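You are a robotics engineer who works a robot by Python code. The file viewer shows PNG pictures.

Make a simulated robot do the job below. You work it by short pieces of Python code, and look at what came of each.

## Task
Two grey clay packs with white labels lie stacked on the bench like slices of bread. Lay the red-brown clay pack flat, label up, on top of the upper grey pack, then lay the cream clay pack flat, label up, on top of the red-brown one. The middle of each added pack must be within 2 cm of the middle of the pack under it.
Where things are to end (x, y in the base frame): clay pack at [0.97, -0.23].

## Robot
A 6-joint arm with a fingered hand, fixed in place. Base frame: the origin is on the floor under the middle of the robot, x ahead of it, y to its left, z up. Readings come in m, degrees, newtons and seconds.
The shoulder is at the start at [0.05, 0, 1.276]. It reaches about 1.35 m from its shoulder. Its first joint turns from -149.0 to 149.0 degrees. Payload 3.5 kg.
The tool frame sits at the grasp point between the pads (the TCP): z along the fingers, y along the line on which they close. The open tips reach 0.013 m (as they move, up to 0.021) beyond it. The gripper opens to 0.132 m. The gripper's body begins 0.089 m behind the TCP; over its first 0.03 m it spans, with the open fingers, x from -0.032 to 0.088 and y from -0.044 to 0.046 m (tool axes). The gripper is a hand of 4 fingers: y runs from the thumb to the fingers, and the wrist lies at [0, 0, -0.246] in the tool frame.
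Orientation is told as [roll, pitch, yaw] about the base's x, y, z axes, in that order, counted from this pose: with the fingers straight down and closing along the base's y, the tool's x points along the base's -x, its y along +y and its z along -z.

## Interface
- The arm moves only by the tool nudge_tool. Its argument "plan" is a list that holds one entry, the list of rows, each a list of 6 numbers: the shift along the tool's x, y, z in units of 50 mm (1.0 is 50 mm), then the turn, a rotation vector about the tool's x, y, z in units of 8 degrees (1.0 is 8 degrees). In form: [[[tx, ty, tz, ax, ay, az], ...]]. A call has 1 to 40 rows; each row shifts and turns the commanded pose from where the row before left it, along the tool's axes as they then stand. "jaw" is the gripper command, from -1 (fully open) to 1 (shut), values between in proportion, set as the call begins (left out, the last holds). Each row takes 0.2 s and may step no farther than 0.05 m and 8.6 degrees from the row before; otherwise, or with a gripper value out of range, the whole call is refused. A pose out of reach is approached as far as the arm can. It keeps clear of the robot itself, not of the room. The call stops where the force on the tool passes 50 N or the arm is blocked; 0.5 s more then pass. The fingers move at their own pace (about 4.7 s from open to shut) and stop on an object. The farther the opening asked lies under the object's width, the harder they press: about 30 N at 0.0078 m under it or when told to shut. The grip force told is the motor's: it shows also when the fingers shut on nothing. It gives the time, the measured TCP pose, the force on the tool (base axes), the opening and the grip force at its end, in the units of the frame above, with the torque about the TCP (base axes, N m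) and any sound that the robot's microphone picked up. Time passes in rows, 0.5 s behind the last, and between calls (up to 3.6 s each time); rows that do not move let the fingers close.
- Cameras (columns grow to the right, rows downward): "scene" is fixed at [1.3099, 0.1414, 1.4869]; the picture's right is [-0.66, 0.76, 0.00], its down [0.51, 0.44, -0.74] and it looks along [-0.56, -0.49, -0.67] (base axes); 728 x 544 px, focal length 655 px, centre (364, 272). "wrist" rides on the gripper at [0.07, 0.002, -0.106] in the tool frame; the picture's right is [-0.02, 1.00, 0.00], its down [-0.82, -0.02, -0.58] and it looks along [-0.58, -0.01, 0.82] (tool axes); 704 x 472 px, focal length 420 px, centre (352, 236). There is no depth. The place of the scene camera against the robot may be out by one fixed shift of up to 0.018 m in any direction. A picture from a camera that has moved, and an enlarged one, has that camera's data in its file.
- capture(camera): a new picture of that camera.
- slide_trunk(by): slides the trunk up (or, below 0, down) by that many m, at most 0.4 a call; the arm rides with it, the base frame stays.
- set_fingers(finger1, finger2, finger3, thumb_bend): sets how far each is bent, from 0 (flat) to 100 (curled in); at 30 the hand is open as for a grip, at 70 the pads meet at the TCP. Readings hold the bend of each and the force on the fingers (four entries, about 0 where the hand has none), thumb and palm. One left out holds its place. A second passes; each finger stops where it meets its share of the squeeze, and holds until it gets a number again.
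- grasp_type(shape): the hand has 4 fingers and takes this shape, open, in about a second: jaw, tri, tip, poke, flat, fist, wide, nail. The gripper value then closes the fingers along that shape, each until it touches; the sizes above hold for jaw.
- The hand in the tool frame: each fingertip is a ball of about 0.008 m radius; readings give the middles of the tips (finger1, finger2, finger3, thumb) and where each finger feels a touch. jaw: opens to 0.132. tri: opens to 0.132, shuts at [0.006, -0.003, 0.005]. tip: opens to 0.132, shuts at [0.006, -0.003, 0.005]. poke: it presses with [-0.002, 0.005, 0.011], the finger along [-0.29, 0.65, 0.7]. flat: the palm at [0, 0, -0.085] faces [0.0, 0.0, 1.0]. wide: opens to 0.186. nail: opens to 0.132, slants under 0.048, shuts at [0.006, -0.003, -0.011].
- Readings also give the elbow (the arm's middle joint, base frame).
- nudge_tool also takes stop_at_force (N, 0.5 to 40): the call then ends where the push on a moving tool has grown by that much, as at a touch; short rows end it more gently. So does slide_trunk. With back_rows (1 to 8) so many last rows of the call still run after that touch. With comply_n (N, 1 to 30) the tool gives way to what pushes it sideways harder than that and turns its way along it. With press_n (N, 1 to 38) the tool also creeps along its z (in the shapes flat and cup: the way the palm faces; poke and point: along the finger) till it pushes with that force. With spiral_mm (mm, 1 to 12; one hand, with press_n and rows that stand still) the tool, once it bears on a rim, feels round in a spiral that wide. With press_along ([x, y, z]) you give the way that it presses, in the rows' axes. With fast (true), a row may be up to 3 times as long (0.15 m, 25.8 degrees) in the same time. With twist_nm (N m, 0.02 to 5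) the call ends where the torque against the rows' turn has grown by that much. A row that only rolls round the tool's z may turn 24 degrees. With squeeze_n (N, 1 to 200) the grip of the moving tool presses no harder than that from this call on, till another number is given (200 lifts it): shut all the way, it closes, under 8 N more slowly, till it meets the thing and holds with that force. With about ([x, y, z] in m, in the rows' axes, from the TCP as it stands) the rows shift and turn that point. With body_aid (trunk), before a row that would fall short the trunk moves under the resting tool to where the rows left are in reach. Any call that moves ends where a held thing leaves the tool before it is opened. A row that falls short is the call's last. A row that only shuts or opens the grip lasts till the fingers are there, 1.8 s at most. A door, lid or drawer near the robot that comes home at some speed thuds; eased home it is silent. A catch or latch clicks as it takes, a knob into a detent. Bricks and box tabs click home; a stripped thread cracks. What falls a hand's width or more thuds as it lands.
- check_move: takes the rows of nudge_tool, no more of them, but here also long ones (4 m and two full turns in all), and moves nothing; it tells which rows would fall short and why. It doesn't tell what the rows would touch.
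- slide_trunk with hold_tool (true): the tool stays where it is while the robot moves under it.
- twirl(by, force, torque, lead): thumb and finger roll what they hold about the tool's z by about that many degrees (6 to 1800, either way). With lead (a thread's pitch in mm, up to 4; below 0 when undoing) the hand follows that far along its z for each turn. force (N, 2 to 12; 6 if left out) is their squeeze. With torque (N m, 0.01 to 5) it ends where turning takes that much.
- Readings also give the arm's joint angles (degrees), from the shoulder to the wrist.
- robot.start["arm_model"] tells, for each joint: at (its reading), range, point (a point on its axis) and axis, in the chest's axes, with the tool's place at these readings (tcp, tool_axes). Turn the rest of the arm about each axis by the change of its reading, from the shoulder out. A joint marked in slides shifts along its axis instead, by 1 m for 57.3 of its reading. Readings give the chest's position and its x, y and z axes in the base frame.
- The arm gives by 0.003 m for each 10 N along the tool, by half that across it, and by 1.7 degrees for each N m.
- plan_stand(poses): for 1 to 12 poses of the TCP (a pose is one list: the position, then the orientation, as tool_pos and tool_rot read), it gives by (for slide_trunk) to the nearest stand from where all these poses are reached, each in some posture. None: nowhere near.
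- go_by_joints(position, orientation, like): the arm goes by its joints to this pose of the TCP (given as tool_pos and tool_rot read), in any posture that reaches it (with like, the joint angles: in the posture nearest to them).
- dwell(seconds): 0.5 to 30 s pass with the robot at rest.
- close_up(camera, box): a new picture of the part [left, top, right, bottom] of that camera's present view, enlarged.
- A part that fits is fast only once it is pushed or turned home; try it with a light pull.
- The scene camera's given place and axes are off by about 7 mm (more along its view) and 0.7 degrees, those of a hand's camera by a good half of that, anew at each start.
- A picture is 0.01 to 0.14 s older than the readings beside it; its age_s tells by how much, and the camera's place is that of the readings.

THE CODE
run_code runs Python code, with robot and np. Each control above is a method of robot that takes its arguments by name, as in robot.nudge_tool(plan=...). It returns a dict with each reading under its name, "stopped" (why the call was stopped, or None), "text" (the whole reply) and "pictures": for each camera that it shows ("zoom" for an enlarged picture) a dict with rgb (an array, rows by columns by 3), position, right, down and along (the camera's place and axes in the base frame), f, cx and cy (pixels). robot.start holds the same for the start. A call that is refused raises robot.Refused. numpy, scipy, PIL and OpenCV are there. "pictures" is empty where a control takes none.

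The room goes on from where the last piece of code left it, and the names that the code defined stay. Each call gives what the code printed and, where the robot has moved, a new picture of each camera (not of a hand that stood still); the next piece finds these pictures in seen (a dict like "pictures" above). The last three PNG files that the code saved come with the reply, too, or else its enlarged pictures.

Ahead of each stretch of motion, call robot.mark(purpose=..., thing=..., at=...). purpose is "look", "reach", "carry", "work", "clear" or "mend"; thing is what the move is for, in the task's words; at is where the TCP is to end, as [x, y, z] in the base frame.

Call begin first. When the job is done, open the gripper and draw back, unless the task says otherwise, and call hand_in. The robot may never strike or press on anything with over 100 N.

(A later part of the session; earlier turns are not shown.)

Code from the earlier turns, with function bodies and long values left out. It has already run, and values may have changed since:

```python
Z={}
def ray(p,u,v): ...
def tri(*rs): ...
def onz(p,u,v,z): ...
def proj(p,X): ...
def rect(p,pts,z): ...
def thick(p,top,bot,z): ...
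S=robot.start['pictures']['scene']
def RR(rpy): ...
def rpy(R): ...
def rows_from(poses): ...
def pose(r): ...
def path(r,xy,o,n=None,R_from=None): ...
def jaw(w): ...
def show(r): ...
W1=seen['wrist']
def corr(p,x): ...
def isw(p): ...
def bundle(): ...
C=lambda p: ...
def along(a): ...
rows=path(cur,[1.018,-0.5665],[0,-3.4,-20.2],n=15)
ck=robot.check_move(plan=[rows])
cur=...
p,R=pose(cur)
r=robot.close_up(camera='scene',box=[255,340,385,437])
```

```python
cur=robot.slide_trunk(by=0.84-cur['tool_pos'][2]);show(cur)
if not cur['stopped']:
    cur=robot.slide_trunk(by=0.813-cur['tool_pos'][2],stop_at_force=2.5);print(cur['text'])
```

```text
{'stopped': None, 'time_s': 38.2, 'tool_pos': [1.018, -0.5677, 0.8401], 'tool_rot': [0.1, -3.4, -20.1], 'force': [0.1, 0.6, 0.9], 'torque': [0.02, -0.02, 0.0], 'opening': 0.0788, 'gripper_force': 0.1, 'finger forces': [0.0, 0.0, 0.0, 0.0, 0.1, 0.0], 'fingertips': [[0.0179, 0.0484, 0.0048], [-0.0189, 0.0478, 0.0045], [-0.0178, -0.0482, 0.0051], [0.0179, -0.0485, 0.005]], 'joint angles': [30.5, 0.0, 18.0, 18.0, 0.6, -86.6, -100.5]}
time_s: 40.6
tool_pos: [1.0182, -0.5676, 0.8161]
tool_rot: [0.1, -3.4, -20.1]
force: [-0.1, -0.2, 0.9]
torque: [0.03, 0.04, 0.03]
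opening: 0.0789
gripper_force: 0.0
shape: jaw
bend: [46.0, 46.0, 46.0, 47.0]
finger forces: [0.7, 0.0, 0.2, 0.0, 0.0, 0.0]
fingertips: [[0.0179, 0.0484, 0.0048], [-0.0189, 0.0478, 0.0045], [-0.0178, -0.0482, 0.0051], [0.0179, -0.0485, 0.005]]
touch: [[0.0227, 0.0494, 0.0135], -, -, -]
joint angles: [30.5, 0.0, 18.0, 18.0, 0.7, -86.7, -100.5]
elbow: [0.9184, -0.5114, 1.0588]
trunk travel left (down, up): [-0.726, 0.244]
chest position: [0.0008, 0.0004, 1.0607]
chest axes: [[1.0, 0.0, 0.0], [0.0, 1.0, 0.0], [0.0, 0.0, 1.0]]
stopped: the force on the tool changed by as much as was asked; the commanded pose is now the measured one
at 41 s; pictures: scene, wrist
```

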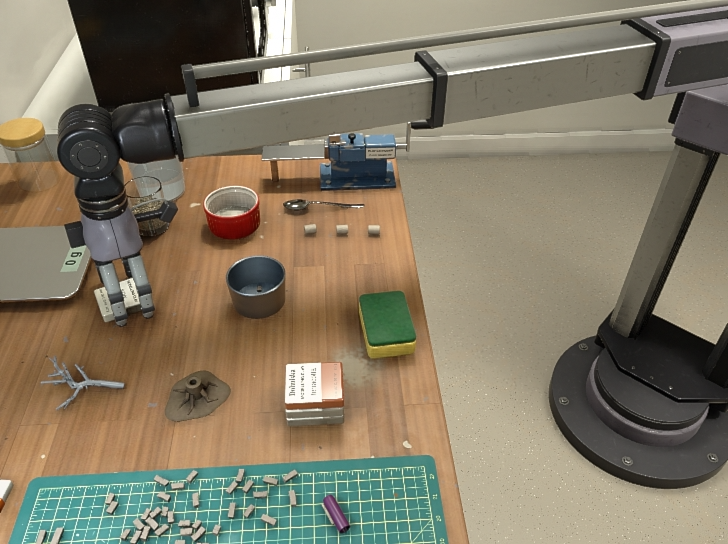

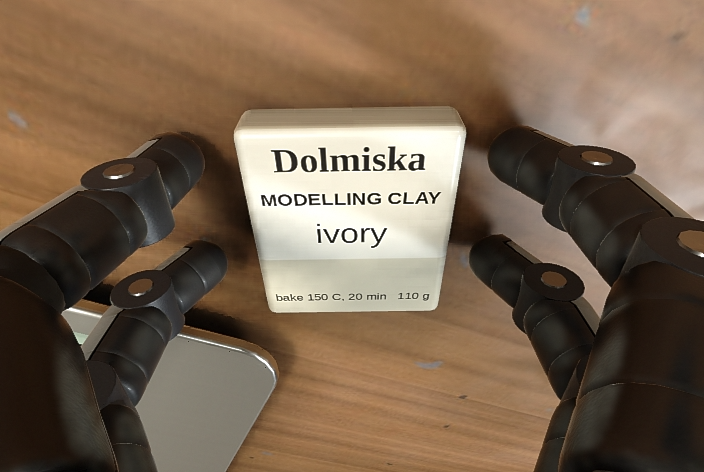

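```python
cur=robot.nudge_tool(plan=[[[0]*6]],jaw=1,squeeze_n=6);print(cur['text'])
```

```text
time_s: 42.2
tool_pos: [1.0182, -0.5675, 0.8161]
tool_rot: [0.2, -3.4, -20.1]
force: [0.0, 0.1, 0.9]
mean force: [0.15, 0.21, 0.94]
torque: [0.09, 0.01, -0.02]
opening: 0.0548
gripper_force: 5.8
shape: jaw
bend: [52.0, 53.0, 54.0, 54.0]
finger forces: [6.1, 5.4, 4.9, 0.1, 5.1, 0.0]
fingertips: [[0.0178, 0.0371, 0.0049], [-0.017, 0.0356, 0.0053], [-0.0184, -0.0346, 0.0052], [0.0178, -0.0348, 0.0038]]
touch: [[0.0203, 0.0323, 0.0081], [-0.0173, 0.0315, 0.0044], [-0.0182, -0.0293, 0.005], [0.018, -0.0283, 0.0056]]
joint angles: [30.5, 0.0, 18.0, 18.0, 0.7, -86.7, -100.5]
elbow: [0.9184, -0.5114, 1.0588]
joints allow a turn about the tool's z of: [270.0, -70.0]
trunk travel left (down, up): [-0.726, 0.244]
chest position: [0.0007, 0.0005, 1.0607]
chest axes: [[1.0, 0.0, 0.0001], [0.0, 1.0, -0.0001], [-0.0001, 0.0001, 1.0]]
at 42 s; pictures: scene, wrist
```

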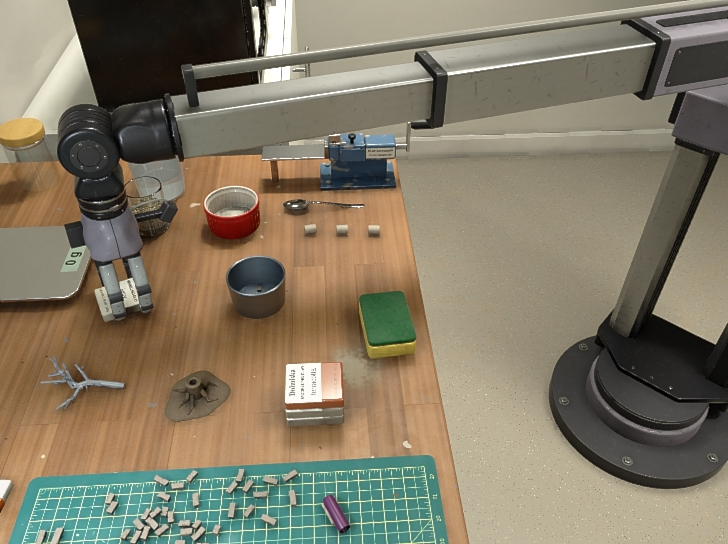

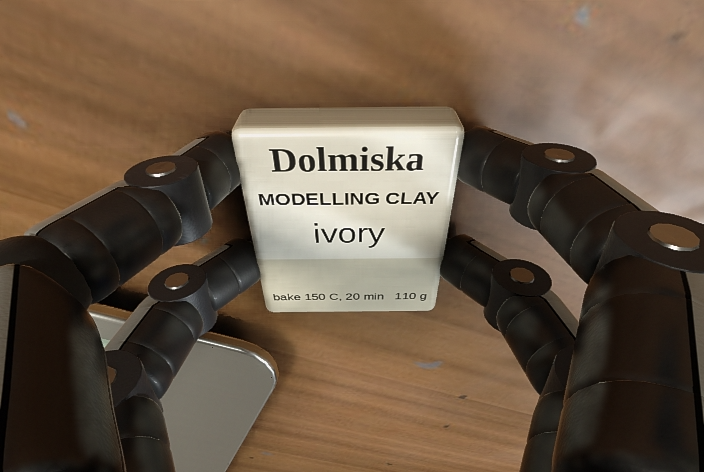

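```python
Z['W8']=seen['wrist'];pg,Rg=pose(cur)
P=rect(C(Z['W8']),[(266,312),(229,126),(466,124),(435,311)],.816);offc=Rg.T@(P.mean(0)-pg);print(offc)
print('stump',tri(ray(C(S),196,383),ray(C(W1),165,447))[0])
robot.mark(purpose='carry',thing='cream clay pack',at=[0.968,-0.228,0.864])
cur=robot.slide_trunk(by=0.884-cur['tool_pos'][2],stop_at_force=15);print(cur['text'])
```

```text
centre [ 1.0219 -0.5667  0.816 ] len [np.float64(0.0698), np.float64(0.0594), np.float64(0.07), np.float64(0.0599)] ang [np.float64(159.2), np.float64(69.4), np.float64(-20.3), np.float64(-110.7)]
[-0.0032  0.002   0.0003]
stump [ 1.0601 -0.3502  0.8308]
time_s: 47.0
tool_pos: [1.018, -0.5691, 0.8837]
tool_rot: [0.1, -3.4, -20.1]
force: [0.4, -0.9, -1.1]
torque: [-0.02, 0.01, 0.04]
opening: 0.0548
gripper_force: 6.2
shape: jaw
bend: [53.0, 53.0, 53.0, 54.0]
finger forces: [5.1, 5.5, 5.2, 0.0, 5.4, 0.0]
fingertips: [[0.0178, 0.0371, 0.0049], [-0.017, 0.0356, 0.0053], [-0.0184, -0.0346, 0.0052], [0.0178, -0.0348, 0.0038]]
touch: [[0.0192, 0.0315, 0.0045], [-0.0174, 0.0309, 0.0055], [-0.0179, -0.0291, 0.0049], [0.0178, -0.029, 0.0049]]
joint angles: [30.5, 0.0, 18.0, 18.0, 0.6, -86.6, -100.5]
elbow: [0.9168, -0.51, 1.129]
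trunk travel left (down, up): [-0.794, 0.176]
chest position: [-0.0008, 0.0005, 1.1295]
chest axes: [[1.0, 0.0, -0.0001], [0.0, 1.0, 0.0], [0.0001, 0.0, 1.0]]
at 47 s; pictures: scene, wrist
```

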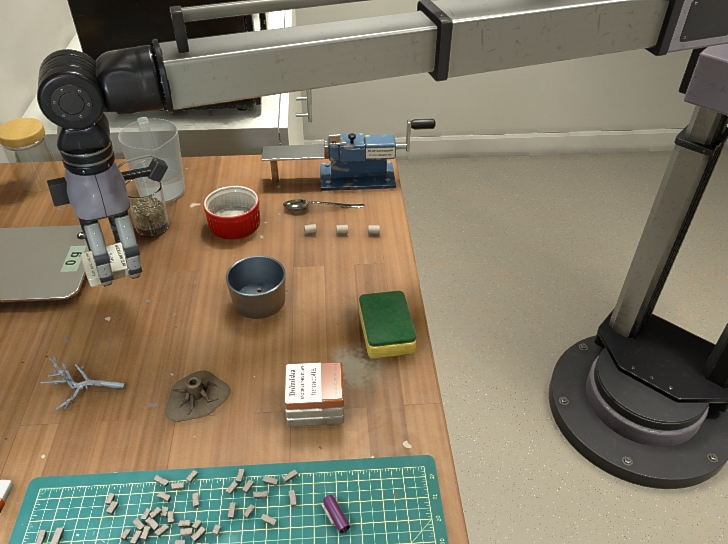

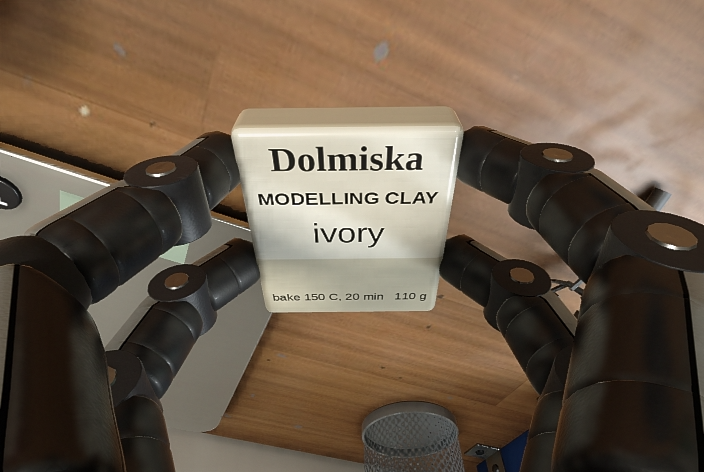

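```python
o=[0.1,-3.4,-44.6]
t=np.array([0.9719,-0.2318])-(RR(o)@np.array([-0.0032,0.001,0]))[:2]
robot.mark(purpose='carry',thing='cream clay pack',at=[float(t[0]),float(t[1]),0.864])
cur=robot.nudge_tool(plan=[path(cur,t,o,n=19)]);show(cur)
r=robot.close_up(camera='scene',box=[250,325,390,430])
```

```text
{'stopped': None, 'time_s': 51.3, 'tool_pos': [0.9679, -0.2281, 0.8832], 'tool_rot': [-0.1, -3.2, -44.3], 'force': [-0.8, -0.1, -1.5], 'torque': [-0.02, 0.0, 0.01], 'opening': 0.0544, 'gripper_force': 5.6, 'finger forces': [4.9, 5.5, 5.2, 0.0, 5.4, 0.0], 'fingertips': [[0.0178, 0.0371, 0.0049], [-0.017, 0.0356, 0.0053], [-0.0184, -0.0346, 0.0052], [0.0178, -0.0348, 0.0038]], 'joint angles': [13.5, 0.0, 13.0, 13.0, -1.8, -87.3, -59.2]}
at 51 s; pictures: scene, wrist, 078_zoom.png
```

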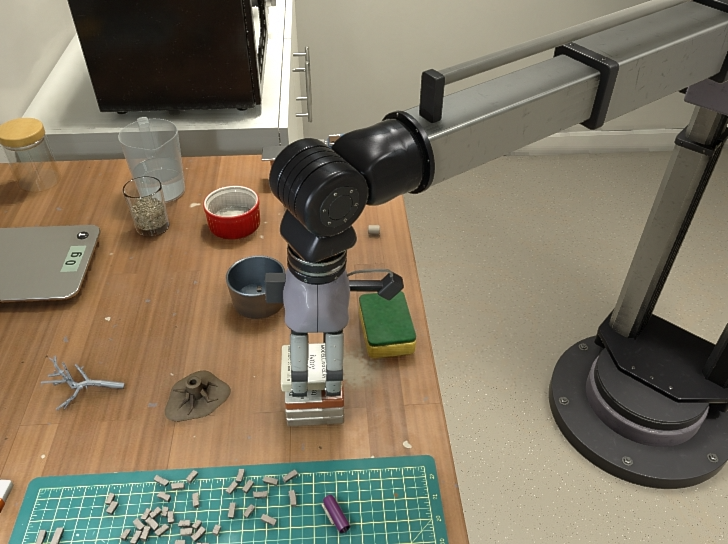

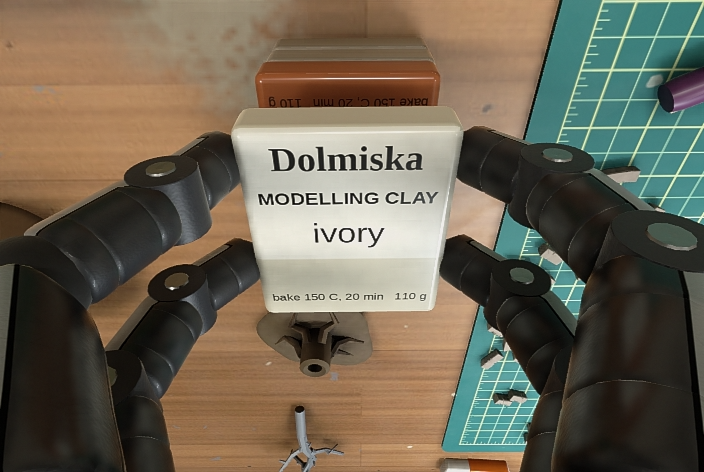

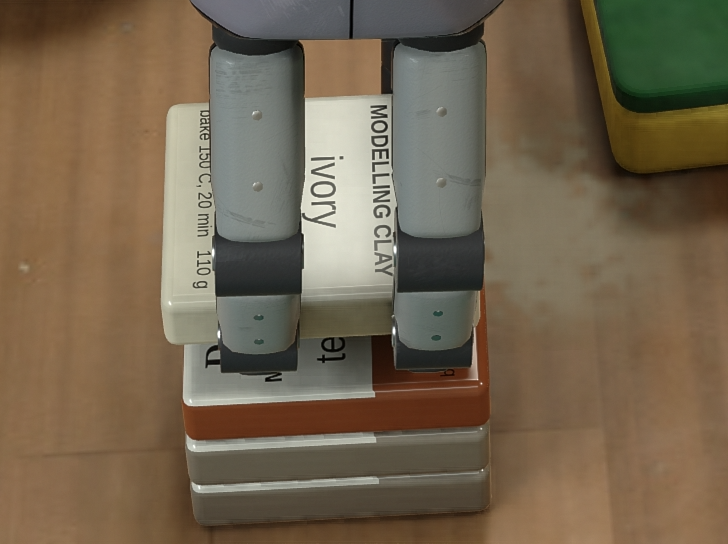

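```python
cur=robot.slide_trunk(by=0.860-cur['tool_pos'][2],stop_at_force=2.5);print(cur['text'])
r=robot.close_up(camera='scene',box=[250,325,390,430])
```

```text
time_s: 53.4
tool_pos: [0.969, -0.2295, 0.8646]
tool_rot: [-0.1, -3.1, -44.3]
force: [-0.1, 0.1, -0.4]
torque: [0.0, 0.03, -0.01]
opening: 0.0548
gripper_force: 6.1
shape: jaw
bend: [53.0, 53.0, 54.0, 54.0]
finger forces: [5.3, 6.1, 5.7, 0.0, 5.6, 0.0]
fingertips: [[0.0178, 0.0371, 0.0049], [-0.017, 0.0356, 0.0053], [-0.0184, -0.0346, 0.0052], [0.0178, -0.0348, 0.0038]]
touch: [[0.0184, 0.0309, 0.0048], [-0.0184, 0.0307, 0.0053], [-0.018, -0.0295, 0.0046], [0.0173, -0.0292, 0.005]]
joint angles: [13.5, 0.0, 13.0, 13.0, -1.8, -87.3, -59.2]
elbow: [0.8634, -0.1929, 1.1097]
trunk travel left (down, up): [-0.774, 0.196]
chest position: [-0.002, 0.0006, 1.1093]
chest axes: [[1.0, 0.0, 0.0002], [0.0, 1.0, -0.0001], [-0.0002, 0.0001, 1.0]]
stopped: the force on the tool changed by as much as was asked; the commanded pose is now the measured one
at 53 s; pictures: scene, wrist, 081_zoom.png
```

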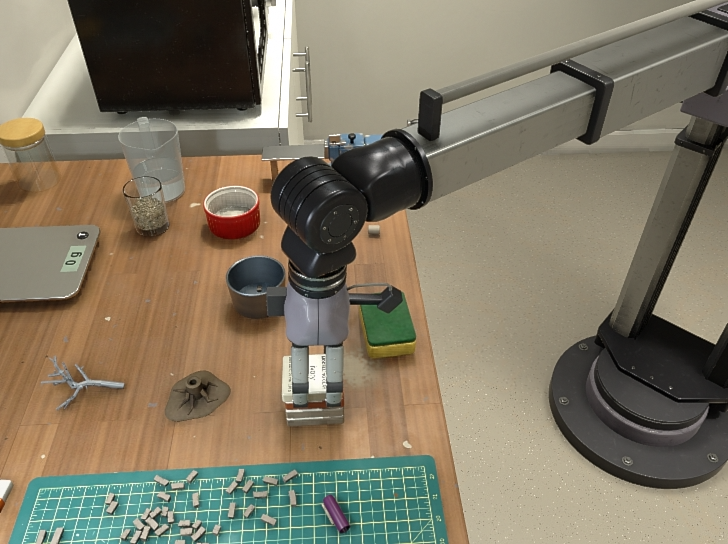

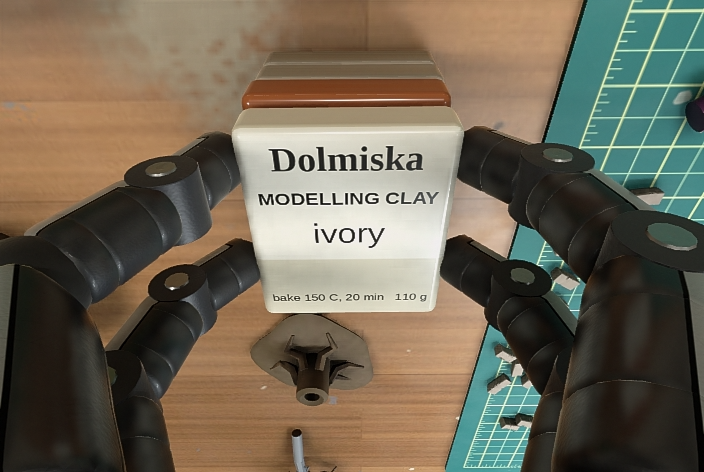

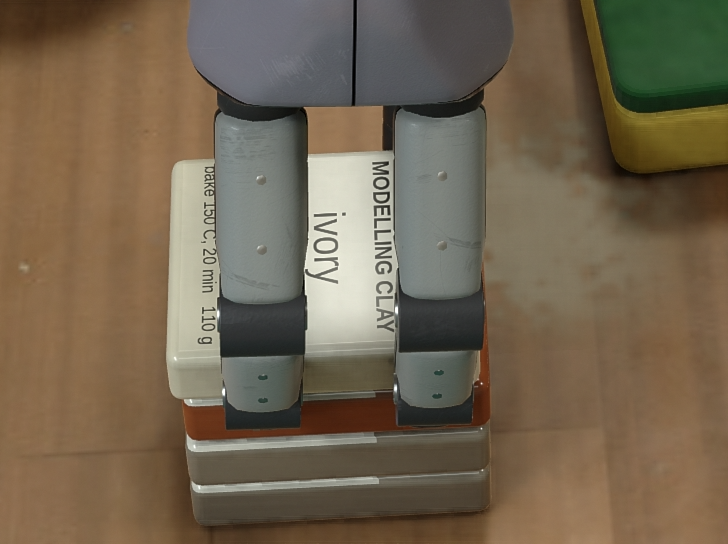

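```python
robot.mark(purpose='clear',thing='cream clay pack',at=[0.969,-0.2295,1.015])
cur=robot.nudge_tool(plan=[[[0]*6]],jaw=-1);show(cur)
assert cur['opening']>0.072
cur=robot.slide_trunk(by=0.15);show(cur)
r=robot.close_up(camera='scene',box=[250,330,390,435]);Z['fin']=r['pictures']['zoom']
```

```text
{'stopped': None, 'time_s': 55.3, 'tool_pos': [0.9688, -0.229, 0.8626], 'tool_rot': [-0.1, -3.2, -44.3], 'force': [-0.5, 0.0, 0.4], 'torque': [-0.01, -0.01, 0.04], 'opening': 0.1303, 'gripper_force': 0.1, 'finger forces': [0.0, 0.1, 0.0, 0.0, 0.0, 0.0], 'fingertips': [[0.0181, 0.0744, 0.0045], [-0.0185, 0.0742, 0.0048], [-0.0186, -0.0736, 0.005], [0.0182, -0.074, 0.0052]], 'joint angles': [13.5, 0.0, 13.0, 13.0, -1.8, -87.3, -59.2]}
{'stopped': None, 'time_s': 57.4, 'tool_pos': [0.969, -0.2296, 1.0135], 'tool_rot': [-0.1, -3.2, -44.3], 'force': [0.2, 0.4, 0.0], 'torque': [0.02, -0.01, 0.0], 'opening': 0.1303, 'gripper_force': 0.1, 'finger forces': [0.0, 0.1, 0.1, 0.1, 0.0, 0.1], 'fingertips': [[0.0181, 0.0744, 0.0045], [-0.0185, 0.0742, 0.0048], [-0.0186, -0.0736, 0.005], [0.0182, -0.074, 0.0052]], 'joint angles': [13.5, 0.0, 13.0, 13.0, -1.8, -87.3, -59.2]}
at 57 s; pictures: scene, wrist, 085_zoom.png
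```

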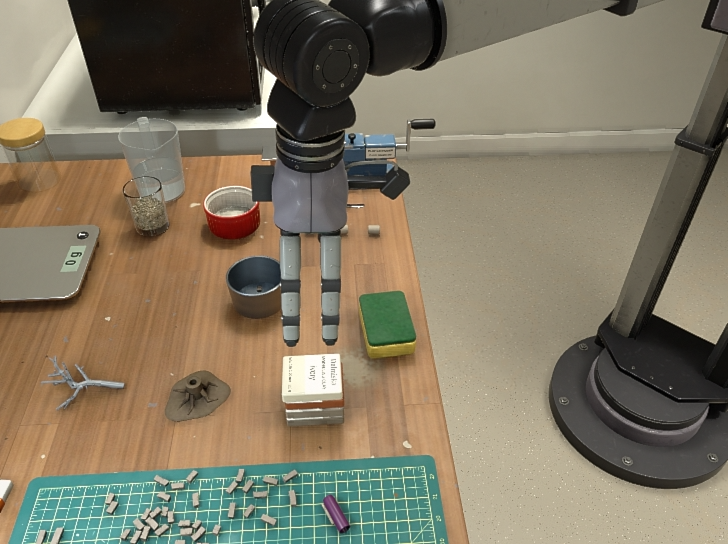

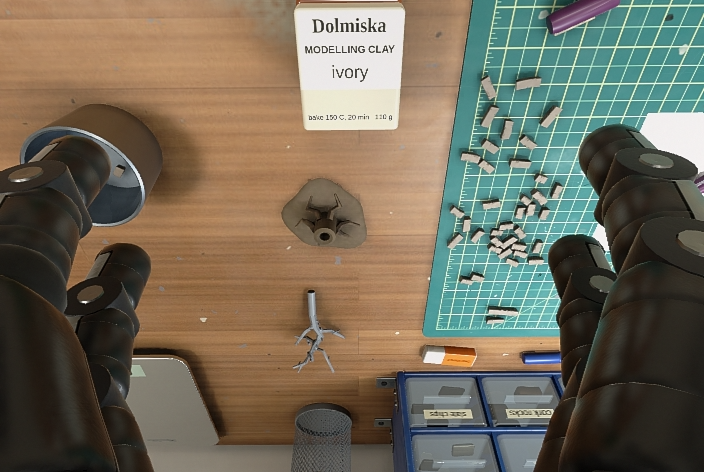

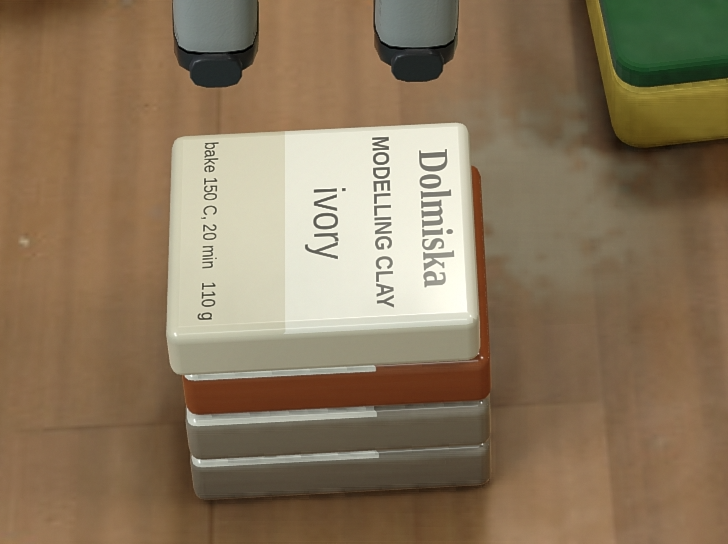

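```python
g=rect(C(Z['grey']),[(161,138),(498,124),(511,353),(155,374)],.8315).mean(0)
r_=rect(C(Z['st3']),[(173,135),(489,122),(501,338),(167,355)],.8475).mean(0)
c=rect(C(Z['fin']),[(171,136),(468,122),(480,321),(166,339)],.8635).mean(0)
print(np.linalg.norm((r_-g)[:2]),np.linalg.norm((c-r_)[:2]))
```

```text
centre [ 0.9712 -0.2313  0.8315] len [np.float64(0.0703), np.float64(0.0581), np.float64(0.0703), np.float64(0.0593)] ang [np.float64(134.4), np.float64(45.2), np.float64(-44.5), np.float64(-134.9)]
 centre [ 0.9704 -0.2313  0.8475] len [np.float64(0.0702), np.float64(0.059), np.float64(0.0703), np.float64(0.0597)] ang [np.float64(134.4), np.float64(45.1), np.float64(-45.1), np.float64(-134.9)]
 centre [ 0.9723 -0.2327  0.8635] len [np.float64(0.0704), np.float64(0.0587), np.float64(0.0704), np.float64(0.0593)] ang [np.float64(134.9), np.float64(45.5), np.float64(-44.6), np.float64(-134.6)]
0.000825357811044169 0.002392877592733509
at 57 s; pictures: none, as the robot has not moved
```

Request:
hand_in()

```text
Handed in.
```

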